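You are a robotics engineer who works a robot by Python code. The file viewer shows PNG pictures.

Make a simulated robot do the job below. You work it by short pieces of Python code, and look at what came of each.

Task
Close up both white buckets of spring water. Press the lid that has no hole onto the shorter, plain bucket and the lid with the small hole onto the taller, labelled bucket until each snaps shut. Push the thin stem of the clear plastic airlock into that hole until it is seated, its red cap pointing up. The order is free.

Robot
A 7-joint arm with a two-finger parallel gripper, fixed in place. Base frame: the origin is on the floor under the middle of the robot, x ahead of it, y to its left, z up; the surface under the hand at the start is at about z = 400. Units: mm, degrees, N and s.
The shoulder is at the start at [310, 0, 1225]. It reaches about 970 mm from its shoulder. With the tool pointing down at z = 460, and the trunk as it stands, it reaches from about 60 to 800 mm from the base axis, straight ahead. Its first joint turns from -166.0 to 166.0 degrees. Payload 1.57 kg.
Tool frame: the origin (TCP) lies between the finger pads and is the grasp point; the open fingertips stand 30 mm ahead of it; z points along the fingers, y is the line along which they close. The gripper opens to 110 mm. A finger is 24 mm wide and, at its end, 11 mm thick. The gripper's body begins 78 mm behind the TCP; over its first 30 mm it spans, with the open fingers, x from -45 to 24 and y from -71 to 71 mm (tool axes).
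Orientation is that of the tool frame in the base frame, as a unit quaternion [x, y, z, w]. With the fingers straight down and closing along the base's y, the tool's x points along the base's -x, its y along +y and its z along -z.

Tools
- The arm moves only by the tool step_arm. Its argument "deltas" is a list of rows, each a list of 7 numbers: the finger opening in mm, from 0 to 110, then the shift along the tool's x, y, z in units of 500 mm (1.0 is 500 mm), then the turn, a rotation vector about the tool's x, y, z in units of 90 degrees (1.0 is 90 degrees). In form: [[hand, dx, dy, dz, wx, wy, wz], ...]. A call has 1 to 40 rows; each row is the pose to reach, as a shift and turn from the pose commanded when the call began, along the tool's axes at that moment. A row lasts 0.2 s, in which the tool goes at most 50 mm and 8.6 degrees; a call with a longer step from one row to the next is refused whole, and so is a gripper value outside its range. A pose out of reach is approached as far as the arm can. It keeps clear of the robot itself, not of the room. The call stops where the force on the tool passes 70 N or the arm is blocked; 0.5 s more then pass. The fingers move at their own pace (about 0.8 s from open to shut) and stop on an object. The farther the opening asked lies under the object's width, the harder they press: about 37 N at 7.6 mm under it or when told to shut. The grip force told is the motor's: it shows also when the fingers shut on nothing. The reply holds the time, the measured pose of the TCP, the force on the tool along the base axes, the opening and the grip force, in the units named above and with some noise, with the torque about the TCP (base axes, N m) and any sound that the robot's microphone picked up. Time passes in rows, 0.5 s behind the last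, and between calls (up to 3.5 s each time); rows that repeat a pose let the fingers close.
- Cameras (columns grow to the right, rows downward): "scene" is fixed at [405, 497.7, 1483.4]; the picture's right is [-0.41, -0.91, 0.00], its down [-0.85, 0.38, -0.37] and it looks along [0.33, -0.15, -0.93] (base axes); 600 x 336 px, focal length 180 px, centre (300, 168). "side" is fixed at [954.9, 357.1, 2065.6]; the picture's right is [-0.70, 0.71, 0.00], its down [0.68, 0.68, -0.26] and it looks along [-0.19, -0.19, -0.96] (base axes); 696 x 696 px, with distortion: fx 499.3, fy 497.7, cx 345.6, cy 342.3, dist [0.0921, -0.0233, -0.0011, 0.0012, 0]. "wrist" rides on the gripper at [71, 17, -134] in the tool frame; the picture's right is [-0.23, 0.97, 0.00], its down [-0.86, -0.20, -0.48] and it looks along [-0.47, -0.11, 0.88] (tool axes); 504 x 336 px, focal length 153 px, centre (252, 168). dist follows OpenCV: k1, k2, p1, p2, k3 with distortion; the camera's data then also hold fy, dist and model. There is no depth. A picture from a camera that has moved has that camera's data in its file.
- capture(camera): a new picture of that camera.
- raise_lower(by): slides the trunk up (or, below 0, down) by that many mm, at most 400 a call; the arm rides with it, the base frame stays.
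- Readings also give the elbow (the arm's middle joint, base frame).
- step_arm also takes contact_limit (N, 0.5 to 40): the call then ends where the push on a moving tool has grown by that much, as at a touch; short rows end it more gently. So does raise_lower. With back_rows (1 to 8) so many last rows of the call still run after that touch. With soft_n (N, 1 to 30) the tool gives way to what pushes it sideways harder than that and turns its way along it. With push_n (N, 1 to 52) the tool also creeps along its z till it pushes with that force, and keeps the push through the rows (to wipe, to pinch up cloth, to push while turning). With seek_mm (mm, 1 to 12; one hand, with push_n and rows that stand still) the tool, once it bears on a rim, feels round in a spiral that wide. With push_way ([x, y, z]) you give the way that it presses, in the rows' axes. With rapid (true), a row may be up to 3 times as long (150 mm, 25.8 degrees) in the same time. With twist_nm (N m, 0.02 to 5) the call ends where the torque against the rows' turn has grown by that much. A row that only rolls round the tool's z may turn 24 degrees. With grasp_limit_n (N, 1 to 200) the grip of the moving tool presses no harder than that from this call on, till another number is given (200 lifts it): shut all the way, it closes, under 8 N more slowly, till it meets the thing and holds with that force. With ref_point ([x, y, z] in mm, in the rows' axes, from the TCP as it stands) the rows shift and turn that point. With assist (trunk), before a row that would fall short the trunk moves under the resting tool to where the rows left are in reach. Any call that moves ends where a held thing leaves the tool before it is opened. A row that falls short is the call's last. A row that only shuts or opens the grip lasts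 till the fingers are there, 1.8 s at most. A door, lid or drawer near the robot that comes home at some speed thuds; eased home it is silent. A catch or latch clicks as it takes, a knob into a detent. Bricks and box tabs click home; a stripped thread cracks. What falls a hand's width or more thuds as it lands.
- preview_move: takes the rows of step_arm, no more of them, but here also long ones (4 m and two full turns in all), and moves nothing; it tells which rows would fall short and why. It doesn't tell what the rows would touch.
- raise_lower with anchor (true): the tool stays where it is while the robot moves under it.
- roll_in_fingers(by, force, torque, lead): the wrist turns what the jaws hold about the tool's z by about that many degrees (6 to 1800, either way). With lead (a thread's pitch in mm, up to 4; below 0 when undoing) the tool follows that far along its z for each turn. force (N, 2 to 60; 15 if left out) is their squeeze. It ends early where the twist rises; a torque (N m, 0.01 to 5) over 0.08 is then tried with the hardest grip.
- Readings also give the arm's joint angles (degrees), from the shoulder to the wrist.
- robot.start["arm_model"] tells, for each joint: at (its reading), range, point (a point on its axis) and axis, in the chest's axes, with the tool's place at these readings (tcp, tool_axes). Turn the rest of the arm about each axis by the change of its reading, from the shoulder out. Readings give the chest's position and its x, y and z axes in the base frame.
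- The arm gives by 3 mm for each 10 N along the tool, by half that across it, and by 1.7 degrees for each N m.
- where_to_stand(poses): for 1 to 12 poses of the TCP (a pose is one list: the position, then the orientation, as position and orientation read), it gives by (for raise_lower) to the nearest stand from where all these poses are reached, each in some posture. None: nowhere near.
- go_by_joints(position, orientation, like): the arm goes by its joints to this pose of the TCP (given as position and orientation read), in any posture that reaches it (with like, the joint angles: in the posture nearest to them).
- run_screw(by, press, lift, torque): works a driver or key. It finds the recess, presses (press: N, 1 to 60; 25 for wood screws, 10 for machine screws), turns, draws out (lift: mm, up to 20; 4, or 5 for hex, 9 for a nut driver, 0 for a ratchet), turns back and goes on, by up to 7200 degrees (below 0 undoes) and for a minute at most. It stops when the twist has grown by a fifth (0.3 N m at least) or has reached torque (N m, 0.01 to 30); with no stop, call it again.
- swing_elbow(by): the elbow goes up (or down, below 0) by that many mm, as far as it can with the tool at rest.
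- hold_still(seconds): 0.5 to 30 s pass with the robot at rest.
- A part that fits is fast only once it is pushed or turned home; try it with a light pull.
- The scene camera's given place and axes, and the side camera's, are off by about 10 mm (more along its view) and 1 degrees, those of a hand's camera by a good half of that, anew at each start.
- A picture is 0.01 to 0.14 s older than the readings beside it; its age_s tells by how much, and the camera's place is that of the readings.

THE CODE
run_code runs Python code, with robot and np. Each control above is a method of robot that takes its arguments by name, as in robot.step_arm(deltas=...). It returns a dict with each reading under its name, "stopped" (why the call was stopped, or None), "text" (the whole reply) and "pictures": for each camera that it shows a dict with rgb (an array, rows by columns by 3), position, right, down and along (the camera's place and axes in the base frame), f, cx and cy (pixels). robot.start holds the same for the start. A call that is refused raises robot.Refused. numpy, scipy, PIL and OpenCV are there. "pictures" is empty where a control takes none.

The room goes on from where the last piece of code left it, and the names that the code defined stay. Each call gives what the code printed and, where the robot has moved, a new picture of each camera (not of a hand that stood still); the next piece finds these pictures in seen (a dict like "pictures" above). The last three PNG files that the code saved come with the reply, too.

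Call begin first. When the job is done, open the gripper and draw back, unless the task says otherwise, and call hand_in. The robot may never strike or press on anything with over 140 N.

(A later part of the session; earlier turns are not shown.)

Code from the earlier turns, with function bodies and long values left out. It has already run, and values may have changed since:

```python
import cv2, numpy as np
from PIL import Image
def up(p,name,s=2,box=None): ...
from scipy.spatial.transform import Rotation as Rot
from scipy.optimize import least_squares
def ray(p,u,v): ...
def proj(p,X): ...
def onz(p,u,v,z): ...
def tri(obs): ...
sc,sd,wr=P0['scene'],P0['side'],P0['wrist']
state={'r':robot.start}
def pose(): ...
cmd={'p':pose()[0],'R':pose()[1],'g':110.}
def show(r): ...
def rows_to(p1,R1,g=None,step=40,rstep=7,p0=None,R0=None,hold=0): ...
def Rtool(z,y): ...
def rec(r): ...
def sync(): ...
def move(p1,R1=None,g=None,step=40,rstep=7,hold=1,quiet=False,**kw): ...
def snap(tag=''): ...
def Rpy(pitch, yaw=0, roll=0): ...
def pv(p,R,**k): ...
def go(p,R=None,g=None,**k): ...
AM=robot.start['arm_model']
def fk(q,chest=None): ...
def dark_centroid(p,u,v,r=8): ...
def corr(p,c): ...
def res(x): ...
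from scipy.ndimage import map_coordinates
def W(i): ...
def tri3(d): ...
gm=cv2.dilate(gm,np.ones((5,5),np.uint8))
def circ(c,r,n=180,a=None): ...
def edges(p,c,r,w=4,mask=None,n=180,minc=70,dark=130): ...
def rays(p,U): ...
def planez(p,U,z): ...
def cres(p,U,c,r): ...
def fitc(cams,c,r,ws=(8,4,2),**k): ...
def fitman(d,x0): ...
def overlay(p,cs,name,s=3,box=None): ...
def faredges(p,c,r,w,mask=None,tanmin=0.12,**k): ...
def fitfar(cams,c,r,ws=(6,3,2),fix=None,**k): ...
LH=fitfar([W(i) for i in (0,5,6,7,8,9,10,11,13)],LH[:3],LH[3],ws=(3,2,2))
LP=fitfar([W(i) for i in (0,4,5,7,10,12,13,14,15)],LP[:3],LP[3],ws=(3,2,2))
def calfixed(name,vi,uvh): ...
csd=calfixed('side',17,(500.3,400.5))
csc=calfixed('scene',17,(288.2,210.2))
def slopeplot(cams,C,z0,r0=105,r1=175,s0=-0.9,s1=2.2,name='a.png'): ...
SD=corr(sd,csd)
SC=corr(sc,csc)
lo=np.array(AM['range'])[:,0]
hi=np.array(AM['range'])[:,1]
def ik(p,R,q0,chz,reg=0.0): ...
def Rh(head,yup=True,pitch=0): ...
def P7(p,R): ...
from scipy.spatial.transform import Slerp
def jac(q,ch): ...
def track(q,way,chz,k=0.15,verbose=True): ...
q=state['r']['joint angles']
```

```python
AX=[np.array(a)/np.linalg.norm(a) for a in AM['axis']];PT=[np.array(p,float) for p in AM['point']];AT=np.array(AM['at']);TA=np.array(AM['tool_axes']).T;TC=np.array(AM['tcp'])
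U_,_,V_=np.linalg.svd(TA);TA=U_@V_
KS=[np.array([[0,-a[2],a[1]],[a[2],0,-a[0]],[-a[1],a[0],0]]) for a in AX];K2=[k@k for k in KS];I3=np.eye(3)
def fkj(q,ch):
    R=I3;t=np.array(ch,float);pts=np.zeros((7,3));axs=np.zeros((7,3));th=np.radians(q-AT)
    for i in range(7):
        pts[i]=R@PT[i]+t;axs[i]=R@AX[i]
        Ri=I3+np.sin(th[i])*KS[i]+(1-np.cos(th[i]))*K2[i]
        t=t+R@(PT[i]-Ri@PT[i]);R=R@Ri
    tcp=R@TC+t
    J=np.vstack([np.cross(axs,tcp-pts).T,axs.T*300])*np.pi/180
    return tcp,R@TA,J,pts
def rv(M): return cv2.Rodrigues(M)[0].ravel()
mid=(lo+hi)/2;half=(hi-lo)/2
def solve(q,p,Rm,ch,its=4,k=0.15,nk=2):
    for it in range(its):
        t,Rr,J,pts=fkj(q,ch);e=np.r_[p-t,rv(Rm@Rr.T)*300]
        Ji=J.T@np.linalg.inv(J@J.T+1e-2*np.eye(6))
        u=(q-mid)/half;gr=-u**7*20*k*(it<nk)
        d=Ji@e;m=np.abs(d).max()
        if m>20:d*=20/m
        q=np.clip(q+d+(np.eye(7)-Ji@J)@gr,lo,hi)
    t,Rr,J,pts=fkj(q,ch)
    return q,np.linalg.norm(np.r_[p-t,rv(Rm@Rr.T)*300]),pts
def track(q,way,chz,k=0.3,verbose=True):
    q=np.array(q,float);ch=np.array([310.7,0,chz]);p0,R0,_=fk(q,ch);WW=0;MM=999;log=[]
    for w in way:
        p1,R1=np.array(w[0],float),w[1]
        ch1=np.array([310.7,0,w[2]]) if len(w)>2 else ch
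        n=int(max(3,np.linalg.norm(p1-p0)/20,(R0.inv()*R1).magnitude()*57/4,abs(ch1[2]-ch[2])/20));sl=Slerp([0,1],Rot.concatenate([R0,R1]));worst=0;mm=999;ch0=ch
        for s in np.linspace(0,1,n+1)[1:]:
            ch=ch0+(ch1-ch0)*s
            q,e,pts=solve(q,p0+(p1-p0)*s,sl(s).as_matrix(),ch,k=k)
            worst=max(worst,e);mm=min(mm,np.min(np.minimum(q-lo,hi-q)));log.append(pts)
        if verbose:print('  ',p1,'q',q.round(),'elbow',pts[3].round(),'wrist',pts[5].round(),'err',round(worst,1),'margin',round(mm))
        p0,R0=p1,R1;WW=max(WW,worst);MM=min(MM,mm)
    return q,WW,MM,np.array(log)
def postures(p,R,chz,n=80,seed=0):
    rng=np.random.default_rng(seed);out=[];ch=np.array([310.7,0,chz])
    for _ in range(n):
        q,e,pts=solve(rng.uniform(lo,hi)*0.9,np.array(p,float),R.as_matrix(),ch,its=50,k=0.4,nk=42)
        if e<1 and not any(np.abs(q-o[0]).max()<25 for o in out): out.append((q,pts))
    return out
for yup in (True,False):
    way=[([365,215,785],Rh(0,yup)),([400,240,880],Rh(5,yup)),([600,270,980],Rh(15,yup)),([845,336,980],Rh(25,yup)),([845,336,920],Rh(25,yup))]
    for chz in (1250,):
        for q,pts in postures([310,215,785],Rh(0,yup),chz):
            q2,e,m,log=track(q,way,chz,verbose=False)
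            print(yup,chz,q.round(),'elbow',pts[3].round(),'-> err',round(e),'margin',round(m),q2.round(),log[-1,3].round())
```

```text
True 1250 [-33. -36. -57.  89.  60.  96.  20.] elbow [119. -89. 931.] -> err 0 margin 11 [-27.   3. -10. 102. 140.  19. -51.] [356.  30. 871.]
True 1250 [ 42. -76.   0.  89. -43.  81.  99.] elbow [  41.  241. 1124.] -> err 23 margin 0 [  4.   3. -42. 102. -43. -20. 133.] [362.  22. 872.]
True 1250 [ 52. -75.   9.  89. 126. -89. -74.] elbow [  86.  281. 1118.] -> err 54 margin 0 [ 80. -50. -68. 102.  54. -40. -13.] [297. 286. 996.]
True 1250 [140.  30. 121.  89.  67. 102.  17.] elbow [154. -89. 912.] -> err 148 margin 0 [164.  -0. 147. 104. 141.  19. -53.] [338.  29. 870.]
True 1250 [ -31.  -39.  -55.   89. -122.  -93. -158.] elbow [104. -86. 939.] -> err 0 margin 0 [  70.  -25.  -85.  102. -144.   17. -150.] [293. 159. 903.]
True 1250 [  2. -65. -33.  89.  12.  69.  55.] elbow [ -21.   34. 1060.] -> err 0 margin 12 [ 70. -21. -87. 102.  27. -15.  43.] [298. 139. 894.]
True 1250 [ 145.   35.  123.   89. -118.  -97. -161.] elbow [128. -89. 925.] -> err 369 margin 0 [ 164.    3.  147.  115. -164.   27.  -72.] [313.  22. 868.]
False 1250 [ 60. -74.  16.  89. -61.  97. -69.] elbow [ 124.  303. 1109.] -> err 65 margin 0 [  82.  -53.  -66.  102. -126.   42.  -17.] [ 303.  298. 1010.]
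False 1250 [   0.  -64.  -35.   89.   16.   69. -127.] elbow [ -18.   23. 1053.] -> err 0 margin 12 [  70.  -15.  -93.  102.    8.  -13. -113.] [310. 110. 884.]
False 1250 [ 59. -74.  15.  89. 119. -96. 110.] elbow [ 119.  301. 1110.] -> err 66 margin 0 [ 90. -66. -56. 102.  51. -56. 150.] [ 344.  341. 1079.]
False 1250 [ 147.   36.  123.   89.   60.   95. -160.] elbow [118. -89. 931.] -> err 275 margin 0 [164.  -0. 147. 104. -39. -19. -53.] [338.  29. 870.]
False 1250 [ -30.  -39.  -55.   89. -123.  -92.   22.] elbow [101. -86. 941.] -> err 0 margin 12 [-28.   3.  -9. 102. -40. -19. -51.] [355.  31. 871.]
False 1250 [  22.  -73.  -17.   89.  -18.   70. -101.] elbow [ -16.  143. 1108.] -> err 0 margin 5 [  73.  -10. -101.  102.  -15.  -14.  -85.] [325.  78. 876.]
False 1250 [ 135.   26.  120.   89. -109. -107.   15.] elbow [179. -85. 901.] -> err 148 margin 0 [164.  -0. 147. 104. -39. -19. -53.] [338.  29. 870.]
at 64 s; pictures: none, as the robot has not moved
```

```python
go([600,330,1050],Rpy(10,20,0))
r=rec(robot.raise_lower(by=38,anchor=True));show(r)
go([480,300,1020],Rpy(0,0,-60))
chz=state['r']['chest position'][2];print(chz)
q0=np.array(state['r']['joint angles'])
way=[([365,215,785],Rh(0,False),1250),([365,215,935],Rh(0,False),1400),([600,270,980],Rh(15,False)),([845,336,980],Rh(25,False)),([845,336,920],Rh(25,False))]
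for like in ([0,-64,-35,89,16,69,-127],[-30,-39,-55,89,-123,-92,22],[-18,-52,-47,89,40,80,-145]):
    q1,e,pts=solve(np.array(like,float),np.array([310,215,935.]),Rh(0,False).as_matrix(),[310.7,0,chz],its=10,nk=0)
    print(q1.round(),e)
    for s in np.linspace(0,1,7):
        t,R,J,pts=fkj(q0+(q1-q0)*s,[310.7,0,chz]);print('    ',t.round(),pts[5].round(),pts[3].round())
    track(q1,[([310,215,785],Rh(0,False),1250)]+way,chz)
```

```text
t 66.7 p [598.2, 328.1, 1053.0] q [-0.174, 0.981, 0.016, 0.087] F [0.8, 0.7, -0.3] T [0.01, 0.0, -0.02] gap 109.9 0.1 stop None
   J [4.3, 91.7, -103.0, 124.4, -106.3, 80.3, -77.6] elbow [693.8, 9.1, 1364.5] trunk [-538.0, 72.0]
   err [-1.8 -1.9  3. ] 0.2
t 68.1 p [598.3, 328.0, 1052.6] q [-0.173, 0.981, 0.015, 0.086] F [-0.4, 1.0, 0.0] T [0.01, -0.04, 0.01] gap 109.9 0.0 stop None
   J [3.8, 88.5, -106.8, 122.8, -110.6, 78.8, -77.4] elbow [693.7, 12.8, 1375.3] trunk [-576.0, 34.0]
t 69.6 p [478.9, 299.7, 1023.2] q [-0.502, 0.865, -0.001, 0.0] F [0.2, 0.4, 0.7] T [-0.01, -0.05, -0.02] gap 109.9 0.0 stop None
   J [-2.7, 87.8, -113.2, 131.4, -107.5, 74.4, -103.3] elbow [690.3, 54.1, 1366.6] trunk [-576.0, 34.0]
   err [-1.1 -0.3  3.2] 0.28
1396.1
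[   0.  -64.  -35.   90.   16.   69. -128.] 2.1268859807002749e-13
     [ 478.  299. 1022.] [ 477.  299. 1265.] [ 689.   52. 1368.]
     [ 312.  341. 1054.] [ 466.  339. 1242.] [ 644.   50. 1215.]
     [ 231.  385. 1166.] [ 470.  360. 1202.] [ 541.   45. 1094.]
     [ 272.  413. 1267.] [ 462.  357. 1126.] [ 398.   38. 1026.]
     [ 383.  402. 1256.] [ 404.  330. 1025.] [ 239.   32. 1022.]
     [ 433.  336. 1112.] [268. 280. 942.] [  91.   26. 1083.]
     [310. 215. 935.] [ 67. 215. 935.] [ -19.   22. 1202.]
   [310. 215. 785.] q [   1.  -64.  -35.   89.   15.   69. -127.] elbow [ -18.   24. 1054.] wrist [ 67. 215. 785.] err 0.0 margin 20
   [365. 215. 785.] q [   2.  -61.  -34.   94.   16.   61. -128.] elbow [  -9.   31. 1040.] wrist [122. 215. 785.] err 0.0 margin 21
   [365. 215. 935.] q [   3.  -62.  -33.   94.   14.   61. -127.] elbow [ -10.   35. 1192.] wrist [122. 215. 935.] err 0.0 margin 22
   [600. 270. 980.] q [   9.  -42.  -35.  111.   11.   17. -123.] elbow [  82.   59. 1098.] wrist [365. 207. 980.] err 0.0 margin 23
   [845. 336. 980.] q [  72.  -10.  -98.   87.   14.    2. -114.] elbow [ 324.   81. 1027.] wrist [625. 233. 980.] err 0.0 margin 37
   [845. 336. 920.] q [  89.   -9. -116.   74.    9.   12. -107.] elbow [ 343.   74. 1026.] wrist [625. 233. 920.] err 0.0 margin 31
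[ -30.  -39.  -55.   90. -123.  -92.   22.] 3.06111178766429e-13
     [ 478.  299. 1022.] [ 477.  299. 1265.] [ 689.   52. 1368.]
     [ 303.  460. 1069.] [ 439.  348. 1237.] [ 649.   80. 1238.]
     [ 242.  565. 1192.] [ 401.  382. 1198.] [ 566.   92. 1127.]
     [ 305.  604. 1254.] [ 356.  395. 1140.] [ 453.   81. 1051.]
     [ 394.  563. 1185.] [ 290.  380. 1064.] [ 325.   45. 1017.]
     [ 405.  429. 1037.] [193. 323. 986.] [ 202.  -14. 1030.]
     [310. 215. 935.] [ 67. 215. 935.] [ 100.  -87. 1088.]
   [310. 215. 785.] q [ -29.  -40.  -55.   89. -124.  -91.   23.] elbow [ 97. -85. 944.] wrist [ 67. 215. 785.] err 0.0 margin 23
   [365. 215. 785.] q [ -32.  -38.  -48.   94. -121.  -85.   21.] elbow [113. -91. 935.] wrist [122. 215. 785.] err 0.0 margin 26
   [365. 215. 935.] q [ -32.  -38.  -48.   94. -121.  -85.   20.] elbow [ 114.  -91. 1084.] wrist [122. 215. 935.] err 0.0 margin 30
   [600. 270. 980.] q [ -40.  -27.  -19.  111. -103.  -44.    7.] elbow [ 195.  -81. 1044.] wrist [365. 207. 980.] err 0.0 margin 33
   [845. 336. 980.] q [-33.   2.  -4.  87. -93. -12.   3.] elbow [ 354.   31. 1021.] wrist [625. 233. 980.] err 0.0 margin 37
   [845. 336. 920.] q [ -29.    4.   -8.   74. -131.  -17.   43.] elbow [ 366.   37. 1024.] wrist [625. 233. 920.] err 0.0 margin 33
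[ -17.  -52.  -47.   90.   40.   79. -147.] 3.2155493553843715e-13
     [ 478.  299. 1022.] [ 477.  299. 1265.] [ 689.   52. 1368.]
     [ 297.  316. 1050.] [ 450.  344. 1238.] [ 647.   67. 1226.]
     [ 191.  334. 1168.] [ 429.  374. 1198.] [ 555.   69. 1110.]
     [ 212.  357. 1286.] [ 399.  383. 1133.] [ 427.   58. 1036.]
     [ 321.  371. 1290.] [ 338.  365. 1048.] [ 282.   30. 1016.]
     [ 393.  338. 1142.] [226. 310. 968.] [ 143.   -9. 1052.]
     [310. 215. 935.] [ 67. 215. 935.] [  31.  -55. 1140.]
   [310. 215. 785.] q [ -12.  -55.  -44.   89.   34.   76. -142.] elbow [  15.  -37. 1008.] wrist [ 67. 215. 785.] err 0.0 margin 26
   [365. 215. 785.] q [ -11.  -53.  -41.   94.   34.   67. -142.] elbow [  21.  -29. 1000.] wrist [122. 215. 785.] err 0.0 margin 30
   [365. 215. 935.] q [  -7.  -56.  -39.   94.   29.   65. -139.] elbow [  11.  -14. 1161.] wrist [122. 215. 935.] err 0.0 margin 28
   [600. 270. 980.] q [   5.  -40.  -35.  111.   25.   19. -136.] elbow [  90.   40. 1090.] wrist [365. 207. 980.] err 0.0 margin 29
   [845. 336. 980.] q [  73.  -10.  -98.   87.   24.    2. -124.] elbow [ 324.   80. 1026.] wrist [625. 233. 980.] err 0.0 margin 37
   [845. 336. 920.] q [  93.   -8. -121.   74.   16.   13. -112.] elbow [ 346.   68. 1025.] wrist [625. 233. 920.] err 0.0 margin 26
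at 70 s; pictures: scene, wrist, side
```

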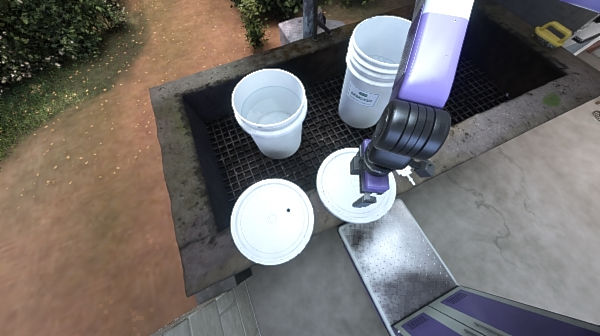

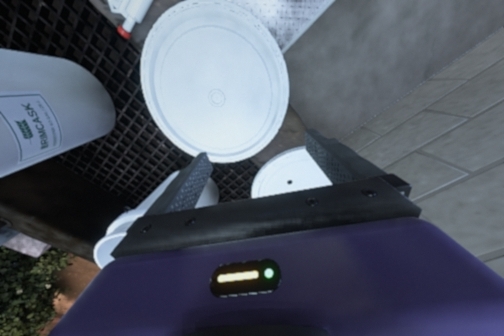

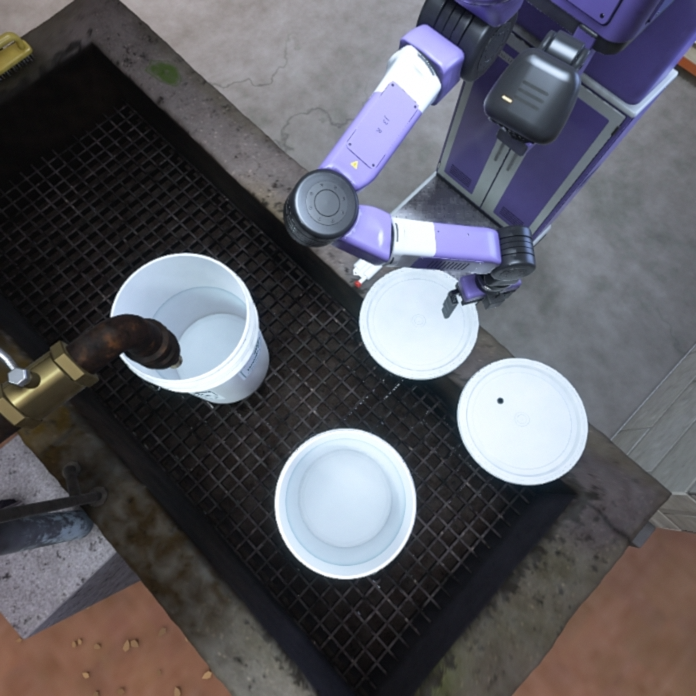

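```python
def gj(p,R,like):
    r=rec(robot.go_by_joints(position=[float(a) for a in p],orientation=[float(a) for a in R.as_quat()],like=[float(a) for a in like]))
    show(r);print(r['text'][:200]);cmd['p']=np.array(p,float);cmd['R']=R
    if np.linalg.norm(pose()[0]-p)>10: sync()
    return r
try:
    gj([310,215,935],Rh(0,False),[-30,-39,-55,90,-123,-92,22])
except robot.Refused as e: print('refused',e)
```

```text
t 77.8 p [311.6, 215.0, 934.9] q [0.501, -0.499, 0.501, -0.5] F [-0.3, 0.3, -0.9] T [0.02, 0.0, 0.02] gap 109.9 0.0 stop None
   J [-31.8, -38.0, -55.6, 89.4, -121.6, -93.5, 20.8] elbow [109.6, -87.0, 1085.7] trunk [-576.0, 34.0]
time_s: 77.8
position: [311.6, 215.0, 934.9]
orientation: [0.501, -0.499, 0.501, -0.5]
wrist_force: [-0.3, 0.3, -0.9]
wrist_torque: [0.02, 0.0, 0.02]
finger_gap: 109.9
finger_force: 0.0
joint angles:
at 78 s; pictures: scene, wrist, side
```

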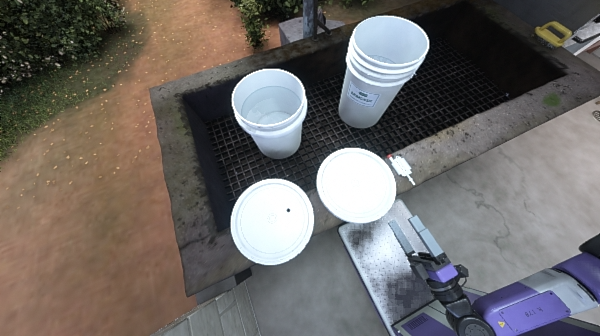

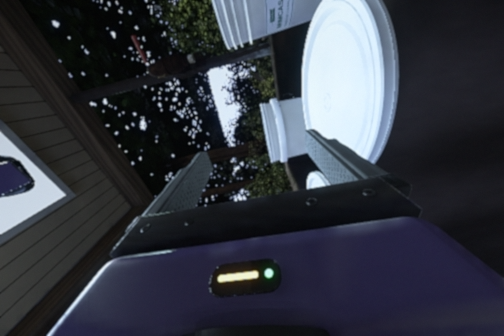

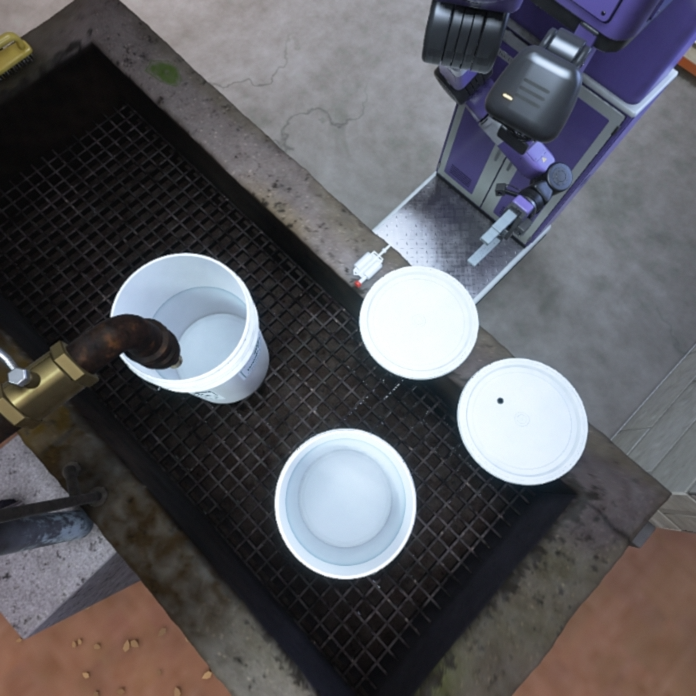

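```python
def multi_rows(way,g=None,step=40,rstep=7):
    p0,R0=cmd['p'],cmd['R'];pa,Ra=p0,R0;rows=[]
    if g is None:g=cmd['g']
    for p1,R1 in way:
        p1=np.array(p1,float);n=int(max(1,np.ceil(np.linalg.norm(p1-pa)/step),np.ceil((Ra.inv()*R1).magnitude()*57.3/rstep)))
        sl=Slerp([0,1],Rot.concatenate([Ra,R1]))
        for s in np.linspace(0,1,n+1)[1:]:
            rows.append([float(g)]+list(R0.inv().apply(pa+(p1-pa)*s-p0)/500)+list((R0.inv()*sl(s)).as_rotvec(degrees=True)/90))
        pa,Ra=p1,R1
    return rows
print(robot.preview_move(deltas=multi_rows([([365,215,935],Rh(0,False)),([600,270,980],Rh(15,False)),([830,330,980],Rh(25,False)),([830,330,915],Rh(25,False))]))['text'])
go([295,215,935],g=60)
def trunk(by,**k):
    r=rec(robot.raise_lower(by=float(by),**k));show(r)
    if r['stopped']: print(r['text']);sync()
    elif not k.get('anchor'): cmd['p']=cmd['p']+[0,0,by]
    return r
trunk(-125)
v=snap('P side hi');up(np.rot90(v['wrist']['rgb'],-1),'a.png',3)
trunk(-25)
v=snap('P side');up(np.rot90(v['wrist']['rgb'],-1),'b.png',3)
```

```text
every row is in reach
t 78.5 p [295.5, 215.9, 935.3] q [0.5, -0.5, 0.5, -0.5] F [-0.5, 0.3, 0.5] T [0.02, 0.02, -0.01] gap 59.5 0.0 stop None
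   J [-30.0, -38.9, -57.4, 87.6, -122.8, -94.6, 21.8] elbow [100.5, -84.2, 1089.1] trunk [-576.0, 34.0]
   err [0.5 0.9 0.3] 0.0
t 80.5 p [294.6, 216.4, 810.1] q [0.501, -0.499, 0.501, -0.5] F [0.2, 1.1, 0.8] T [-0.03, -0.01, 0.03] gap 59.5 0.0 stop None
   J [-30.0, -38.7, -57.5, 87.2, -122.7, -94.8, 22.1] elbow [101.2, -84.3, 967.1] trunk [-451.0, 159.0]
t 81.5 p [294.3, 215.7, 785.5] q [0.501, -0.499, 0.501, -0.5] F [0.2, -0.4, -1.3] T [-0.03, 0.0, -0.02] gap 59.5 0.0 stop None
   J [-30.1, -38.8, -57.5, 87.5, -122.7, -94.8, 21.8] elbow [100.8, -84.2, 938.7] trunk [-426.0, 184.0]
at 81 s; pictures: scene, wrist, side, a.png, b.png
```

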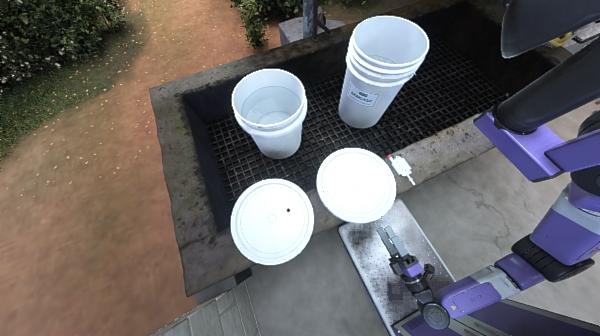

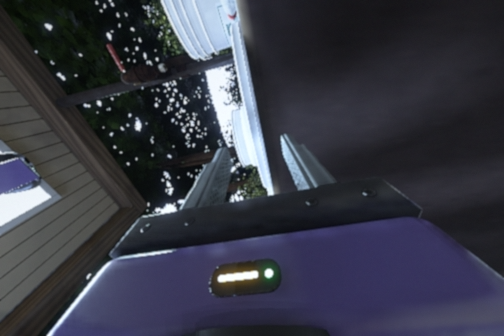

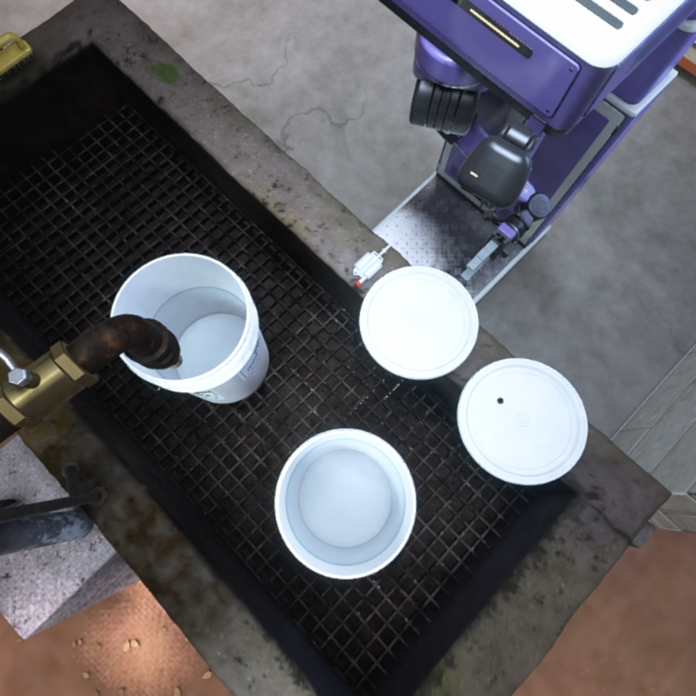

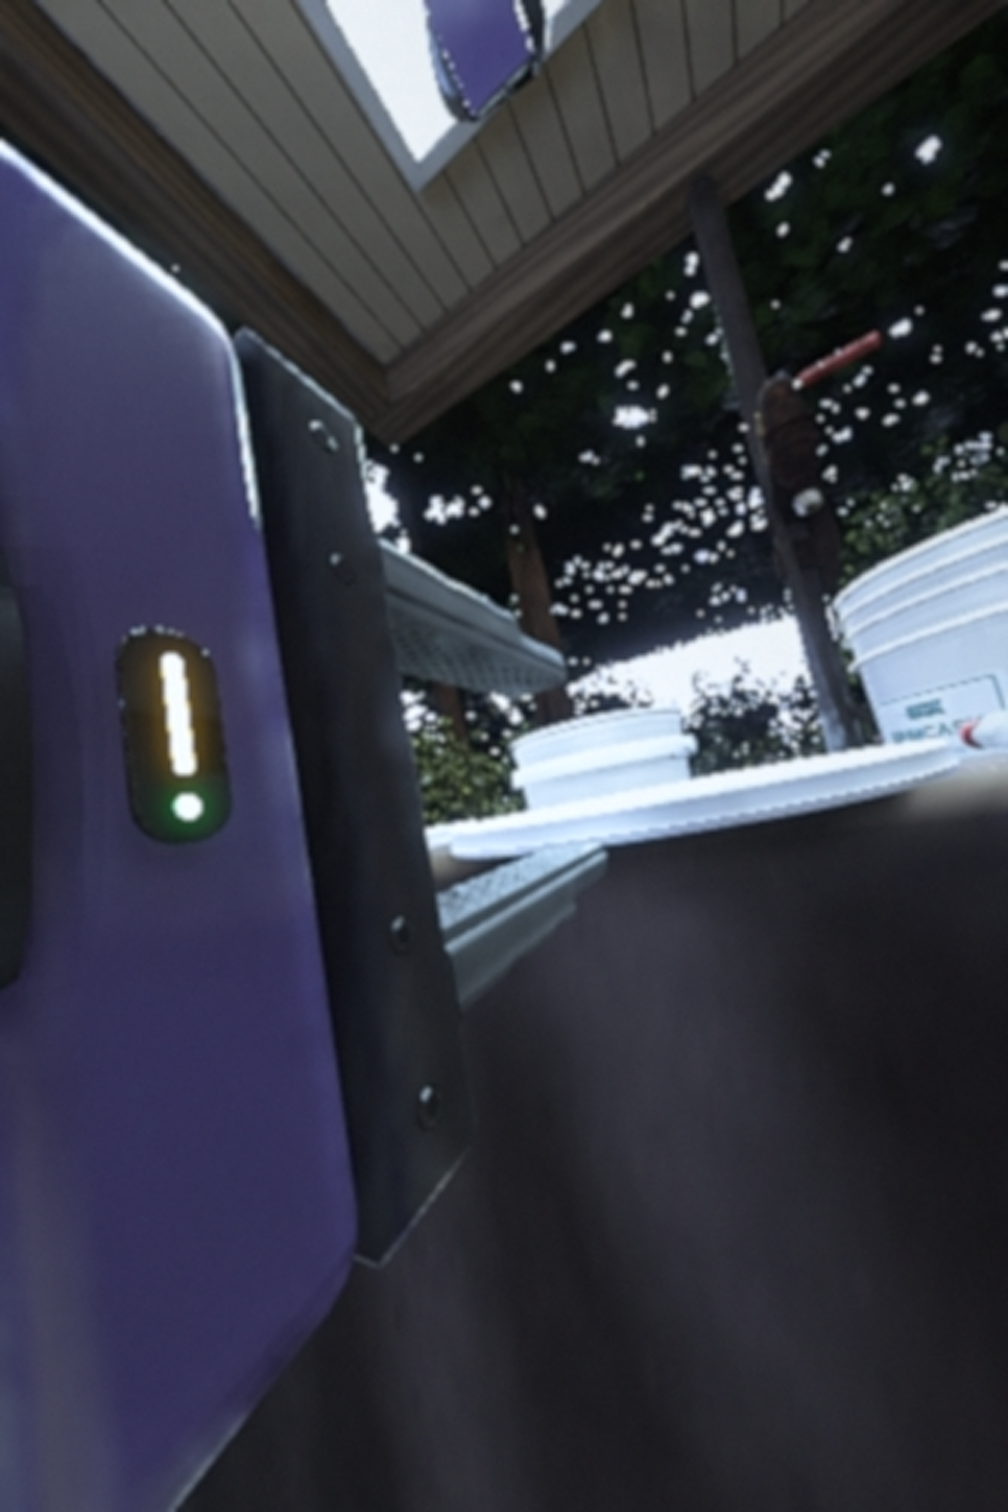

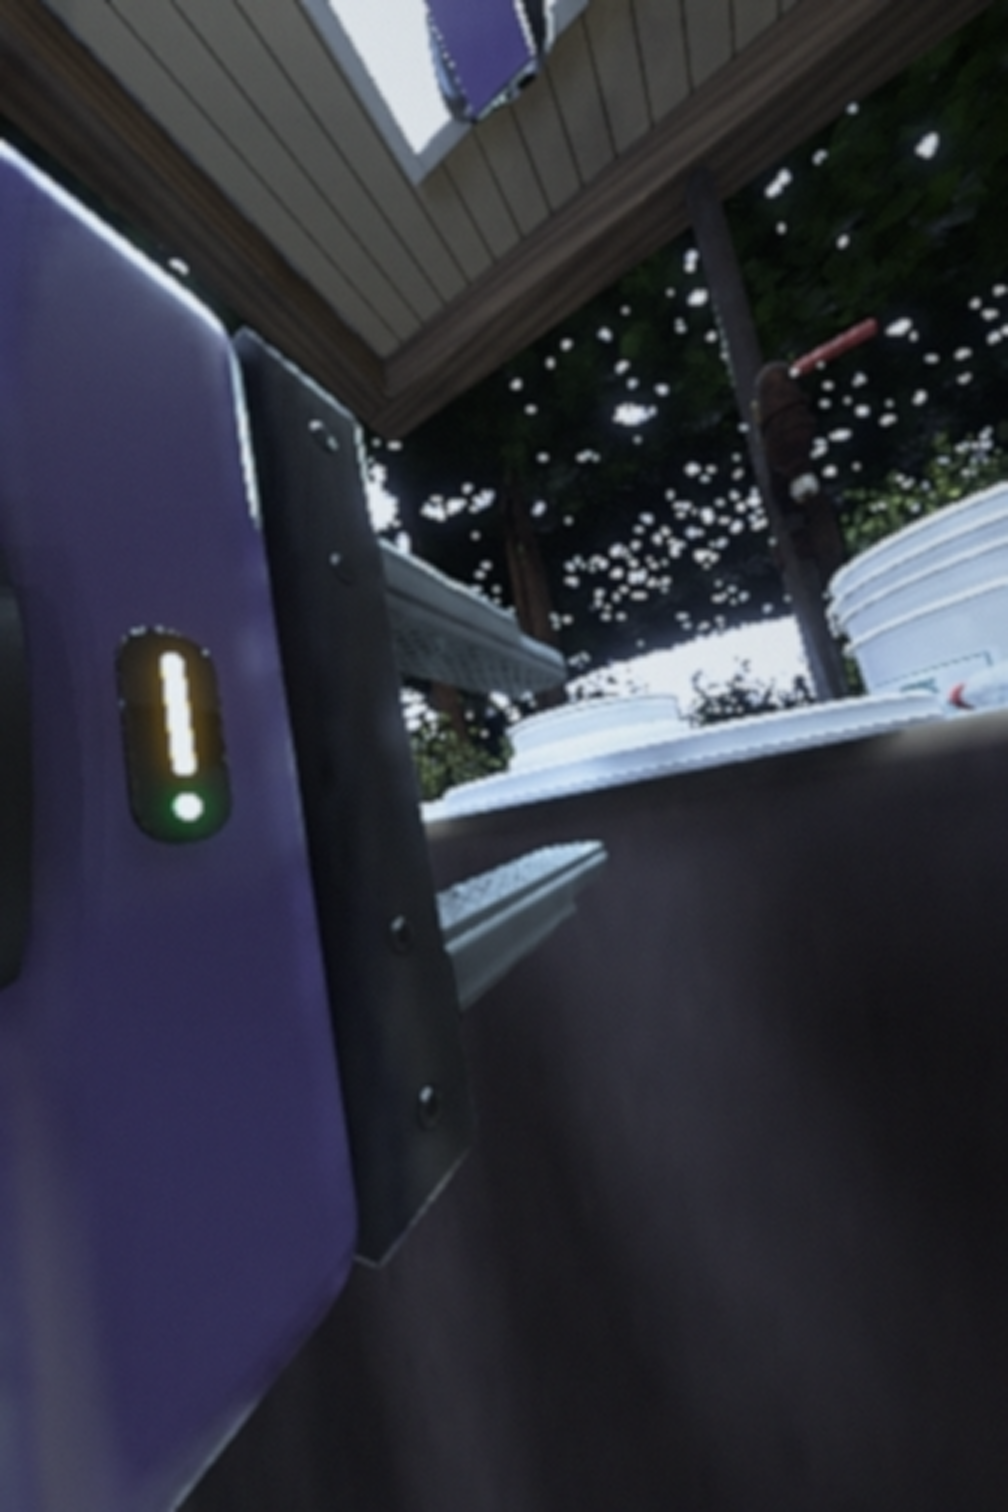

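```python
def level_view(p,name,head=None,f=700,size=(1200,700),pitch=0,cs=(),cen=None):
    # re-project a picture into an upright virtual camera
    if cen is not None:
        a=np.array(cen,float)-p['position'];a/=np.linalg.norm(a)
    else:
        h=np.radians(head);pt=np.radians(pitch);a=np.array([np.cos(h)*np.cos(pt),np.sin(h)*np.cos(pt),-np.sin(pt)])
    rgt=np.cross(a,[0,0,1]);rgt/=np.linalg.norm(rgt);dn=np.cross(a,rgt)
    q={'position':p['position'],'right':rgt,'down':dn,'along':a,'f':f,'cx':size[0]/2,'cy':size[1]/2}
    uu,vv=np.meshgrid(np.arange(size[0])+.5,np.arange(size[1])+.5)
    D=rays(q,np.c_[uu.ravel(),vv.ravel()]);U=proj(p,p['position']+D*100)
    U[D@p['along']<0.05]=-10
    im=cv2.remap(np.ascontiguousarray(p['rgb']),(U[:,0]-.5).reshape(uu.shape).astype(np.float32),(U[:,1]-.5).reshape(uu.shape).astype(np.float32),cv2.INTER_CUBIC)
    cols=[(255,0,0),(0,200,0),(255,160,0),(255,0,255),(0,0,255)]
    for k,c in enumerate(cs):
        X=circ(c[:3],c[3],90) if len(np.shape(c))==1 and len(c)==4 else np.atleast_2d(c)
        X=X[(X-p['position'])@a>20]
        if len(X)==0: continue
        for u in proj(q,X):
            if np.abs(u).max()<1e4: cv2.circle(im,(int(u[0]),int(u[1])),1 if len(X)>20 else 3,cols[k%5],-1)
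    Image.fromarray(im).save(name);return q
level_view(W(-2),'a.png',10,cs=[[516,215.3,791,156.5],[516,215.3,780,156.5]],size=(1400,500))
go([300,215,735],g=60)
v=snap('P under')
level_view(W(-1),'b.png',10,pitch=-10,cs=[[516,215.3,791,156.5],[516,215.3,780,156.5]],size=(1400,500))
level_view(W(-1),'c.png',10,pitch=-10,size=(1400,500))
```

```text
t 82.2 p [299.2, 216.2, 734.4] q [0.499, -0.499, 0.501, -0.501] F [-0.7, -0.5, 0.8] T [-0.01, 0.0, 0.01] gap 59.5 0.0 stop None
   J [-26.2, -34.7, -58.8, 76.1, -120.2, -96.8, 29.1] elbow [115.8, -61.3, 927.5] trunk [-426.0, 184.0]
   err [-0.8  1.2 -0.6] 0.23
at 82 s; pictures: scene, wrist, side, a.png, b.png, c.png
```

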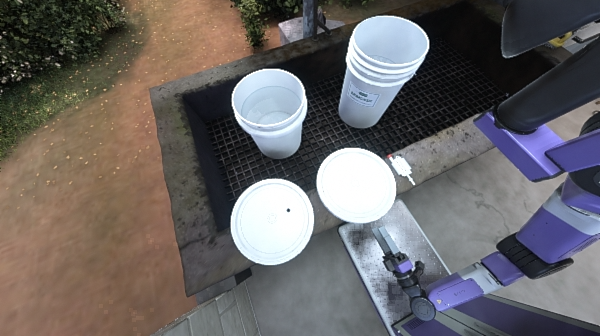

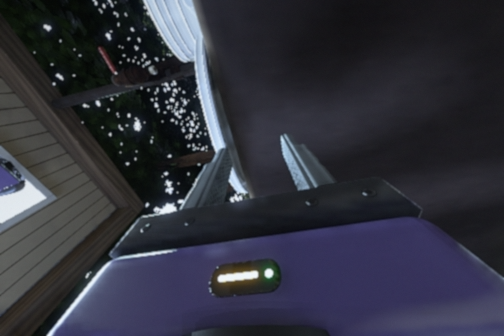

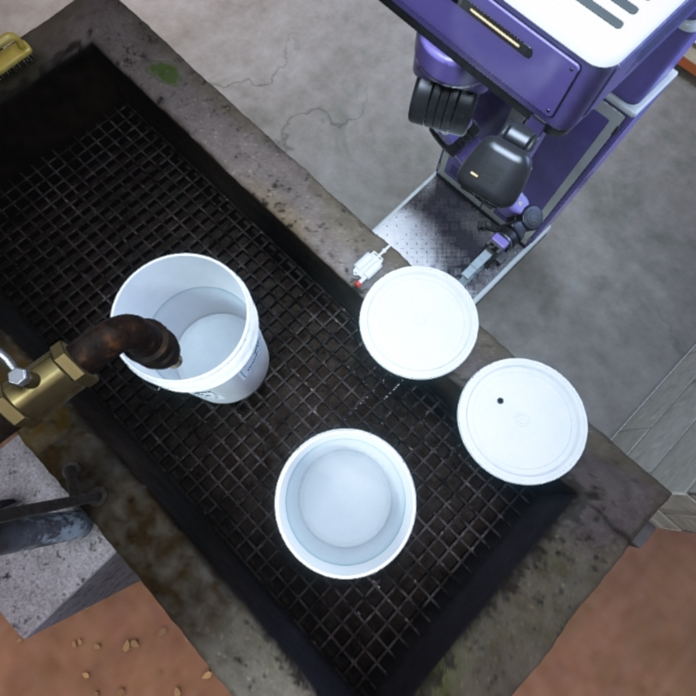

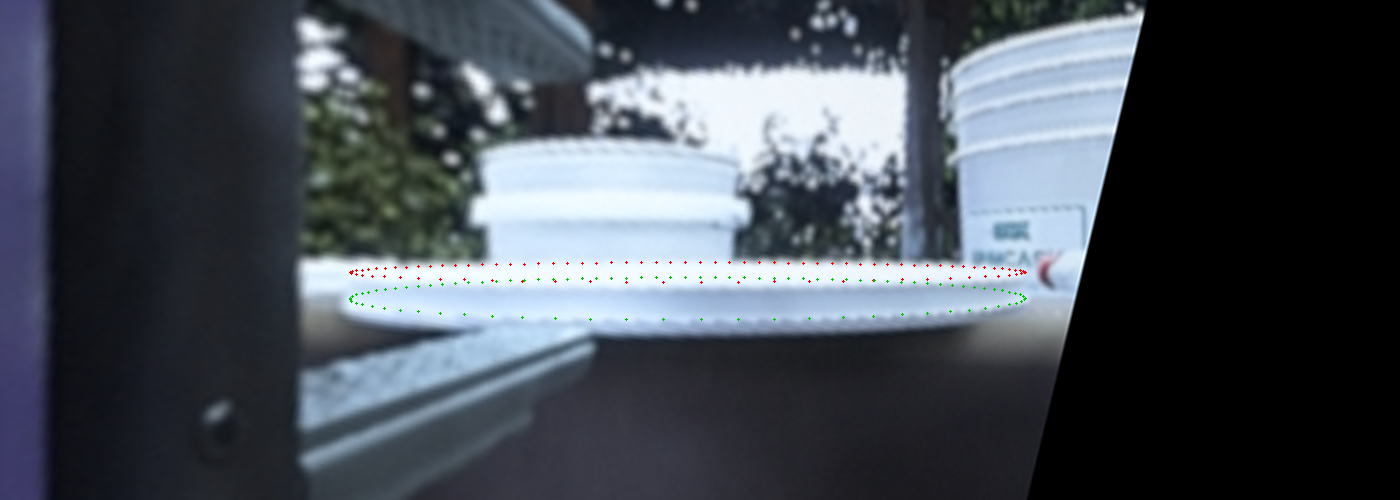

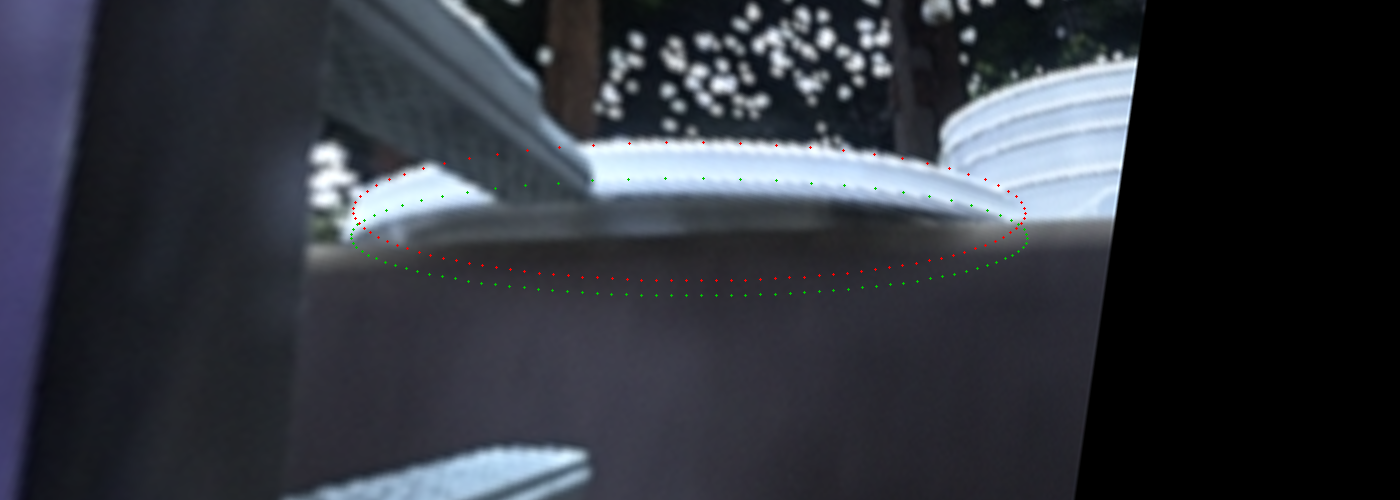

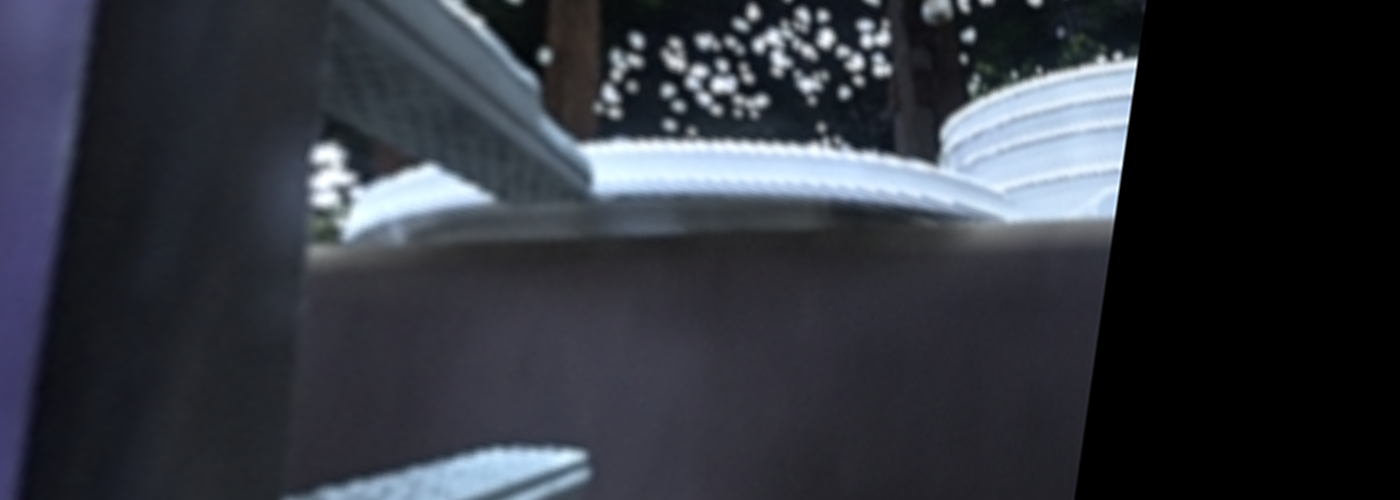

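```python
go([305,214.5,783.5],g=50)
r=move([364,214.5,783.5],g=50,step=10,contact_limit=5)
v=snap('P pregrasp');level_view(W(-1),'a.png',10,pitch=-5,f=500,size=(1400,500))
def grip(g,n=1,**k):
    r=rec(robot.step_arm(deltas=[[float(g),0,0,0,0,0,0]]*n,**k));cmd['g']=g;show(r)
    if r['stopped']:print(r['text'])
    return r
def still(s=1.0):
    r=rec(robot.hold_still(seconds=s));show(r);return r
F0=still(2)
```

```text
t 83.0 p [304.6, 214.7, 785.6] q [0.501, -0.5, 0.5, -0.499] F [0.1, -0.2, 0.7] T [-0.01, -0.02, 0.0] gap 49.8 0.1 stop None
   J [-31.3, -38.0, -56.4, 88.6, -121.6, -94.2, 21.0] elbow [106.5, -87.7, 939.2] trunk [-426.0, 184.0]
   err [-0.4  0.2  2.1] 0.16
t 85.7 p [362.8, 215.6, 784.7] q [0.501, -0.499, 0.501, -0.5] F [0.2, 0.5, 0.2] T [-0.01, 0.0, 0.01] gap 49.8 0.0 stop None
   J [-34.2, -36.5, -48.8, 94.1, -119.5, -87.2, 19.5] elbow [124.3, -89.2, 929.8] trunk [-426.0, 184.0]
   err [-1.2  1.1  1.2] 0.19
t 87.7 p [362.3, 215.5, 784.7] q [0.5, -0.5, 0.5, -0.5] F [0.2, -0.1, 0.5] T [0.0, -0.03, -0.02] gap 49.8 0.1 stop None
   J [-34.2, -36.5, -48.9, 94.1, -119.5, -87.3, 19.5] elbow [124.3, -89.2, 929.8] trunk [-426.0, 184.0]
at 88 s; pictures: scene, wrist, side, a.png
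```

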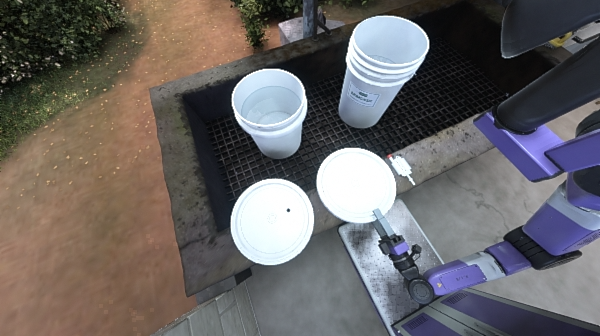

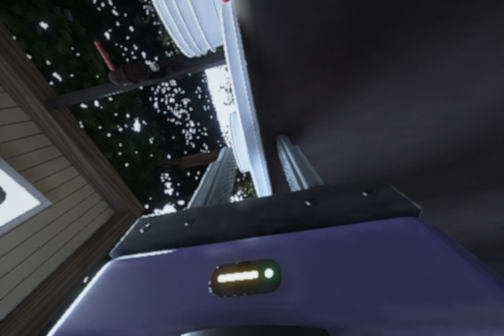

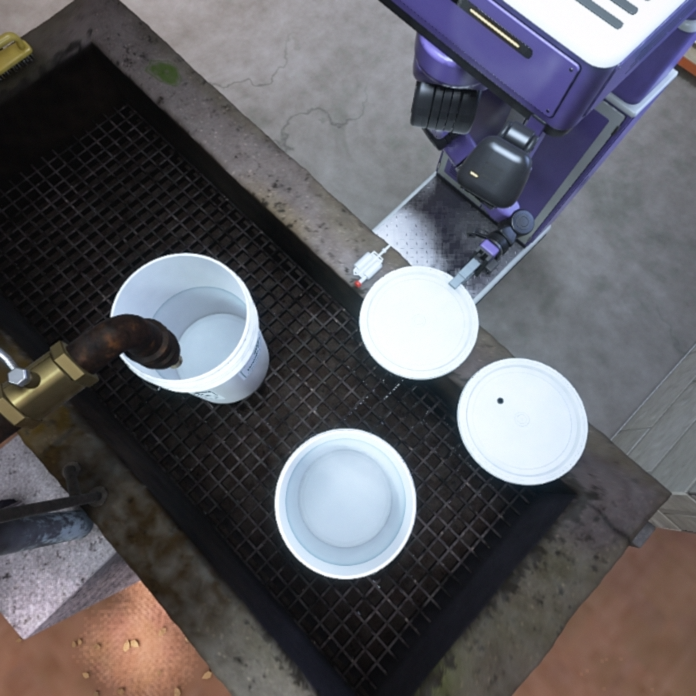

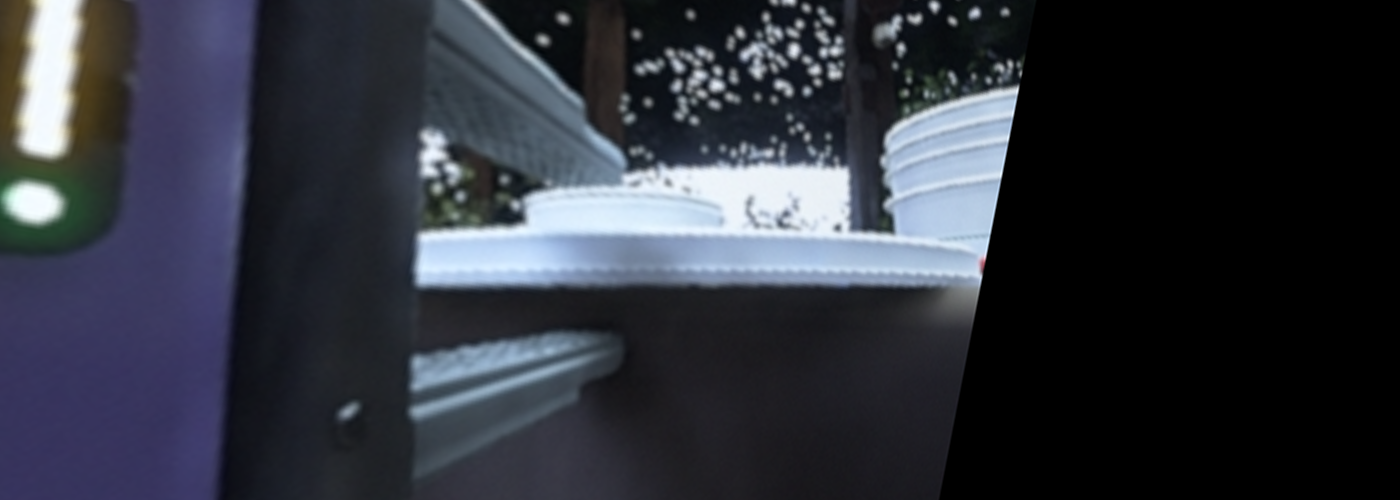

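```python
move([367,214.5,783.5],g=30,step=10,contact_limit=5)
grip(22,2)
grip(0,3)
still(1)
v=snap('P grasp');level_view(W(-1),'a.png',10,pitch=-5,f=500,size=(1400,500))
move(cmd['p']+[0,0,15],step=4)
still(2)
v=snap('P lifted');level_view(W(-1),'b.png',10,pitch=-5,f=500,size=(1400,500))
```

```text
t 88.4 p [367.1, 217.4, 784.4] q [0.501, -0.499, 0.501, -0.5] F [-0.3, -0.2, 0.7] T [-0.01, -0.02, 0.01] gap 29.4 0.0 stop None
   J [-34.3, -36.3, -48.4, 94.2, -119.2, -86.9, 19.4] elbow [121.6, -89.7, 929.1] trunk [-426.0, 184.0]
   err [0.1 2.9 0.9] 0.19
t 89.2 p [366.9, 217.3, 784.6] q [0.501, -0.499, 0.501, -0.5] F [0.3, 0.3, 0.4] T [-0.03, -0.01, -0.02] gap 21.5 0.0 stop None
   J [-34.3, -36.3, -48.4, 94.3, -119.2, -86.9, 19.4] elbow [122.5, -93.6, 928.5] trunk [-426.0, 184.0]
t 90.2 p [366.1, 216.0, 784.3] q [-0.496, 0.495, -0.504, 0.505] F [-0.4, 0.1, 1.3] T [-0.02, -0.54, 0.0] gap 15.7 37.4 stop None
   J [-34.3, -36.0, -48.5, 93.6, -119.9, -87.5, 19.8] elbow [125.7, -90.8, 927.8] trunk [-426.0, 184.0]
t 91.2 p [366.2, 216.0, 784.3] q [-0.496, 0.495, -0.504, 0.505] F [0.1, -0.6, 2.0] T [0.06, -0.53, 0.0] gap 15.7 37.3 stop None
   J [-34.3, -36.0, -48.5, 93.6, -119.9, -87.5, 19.8] elbow [125.7, -90.8, 927.8] trunk [-426.0, 184.0]
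t 92.4 p [368.2, 215.1, 798.2] q [0.502, -0.501, 0.499, -0.499] F [-0.9, -0.7, -1.2] T [0.05, 0.17, 0.0] gap 14.9 37.0 stop None
   J [-35.1, -37.5, -48.3, 97.6, -119.3, -86.0, 17.2] elbow [116.8, -100.2, 933.8] trunk [-426.0, 184.0]
   err [ 1.2  0.6 -0.3] 0.3
t 94.4 p [368.3, 215.1, 798.3] q [0.502, -0.501, 0.499, -0.499] F [0.4, 1.2, -1.1] T [0.01, 0.19, 0.01] gap 14.9 36.7 stop None
   J [-35.1, -37.5, -48.3, 97.6, -119.4, -86.0, 17.2] elbow [116.8, -100.2, 933.8] trunk [-426.0, 184.0]
at 94 s; pictures: scene, wrist, side, a.png, b.png
```

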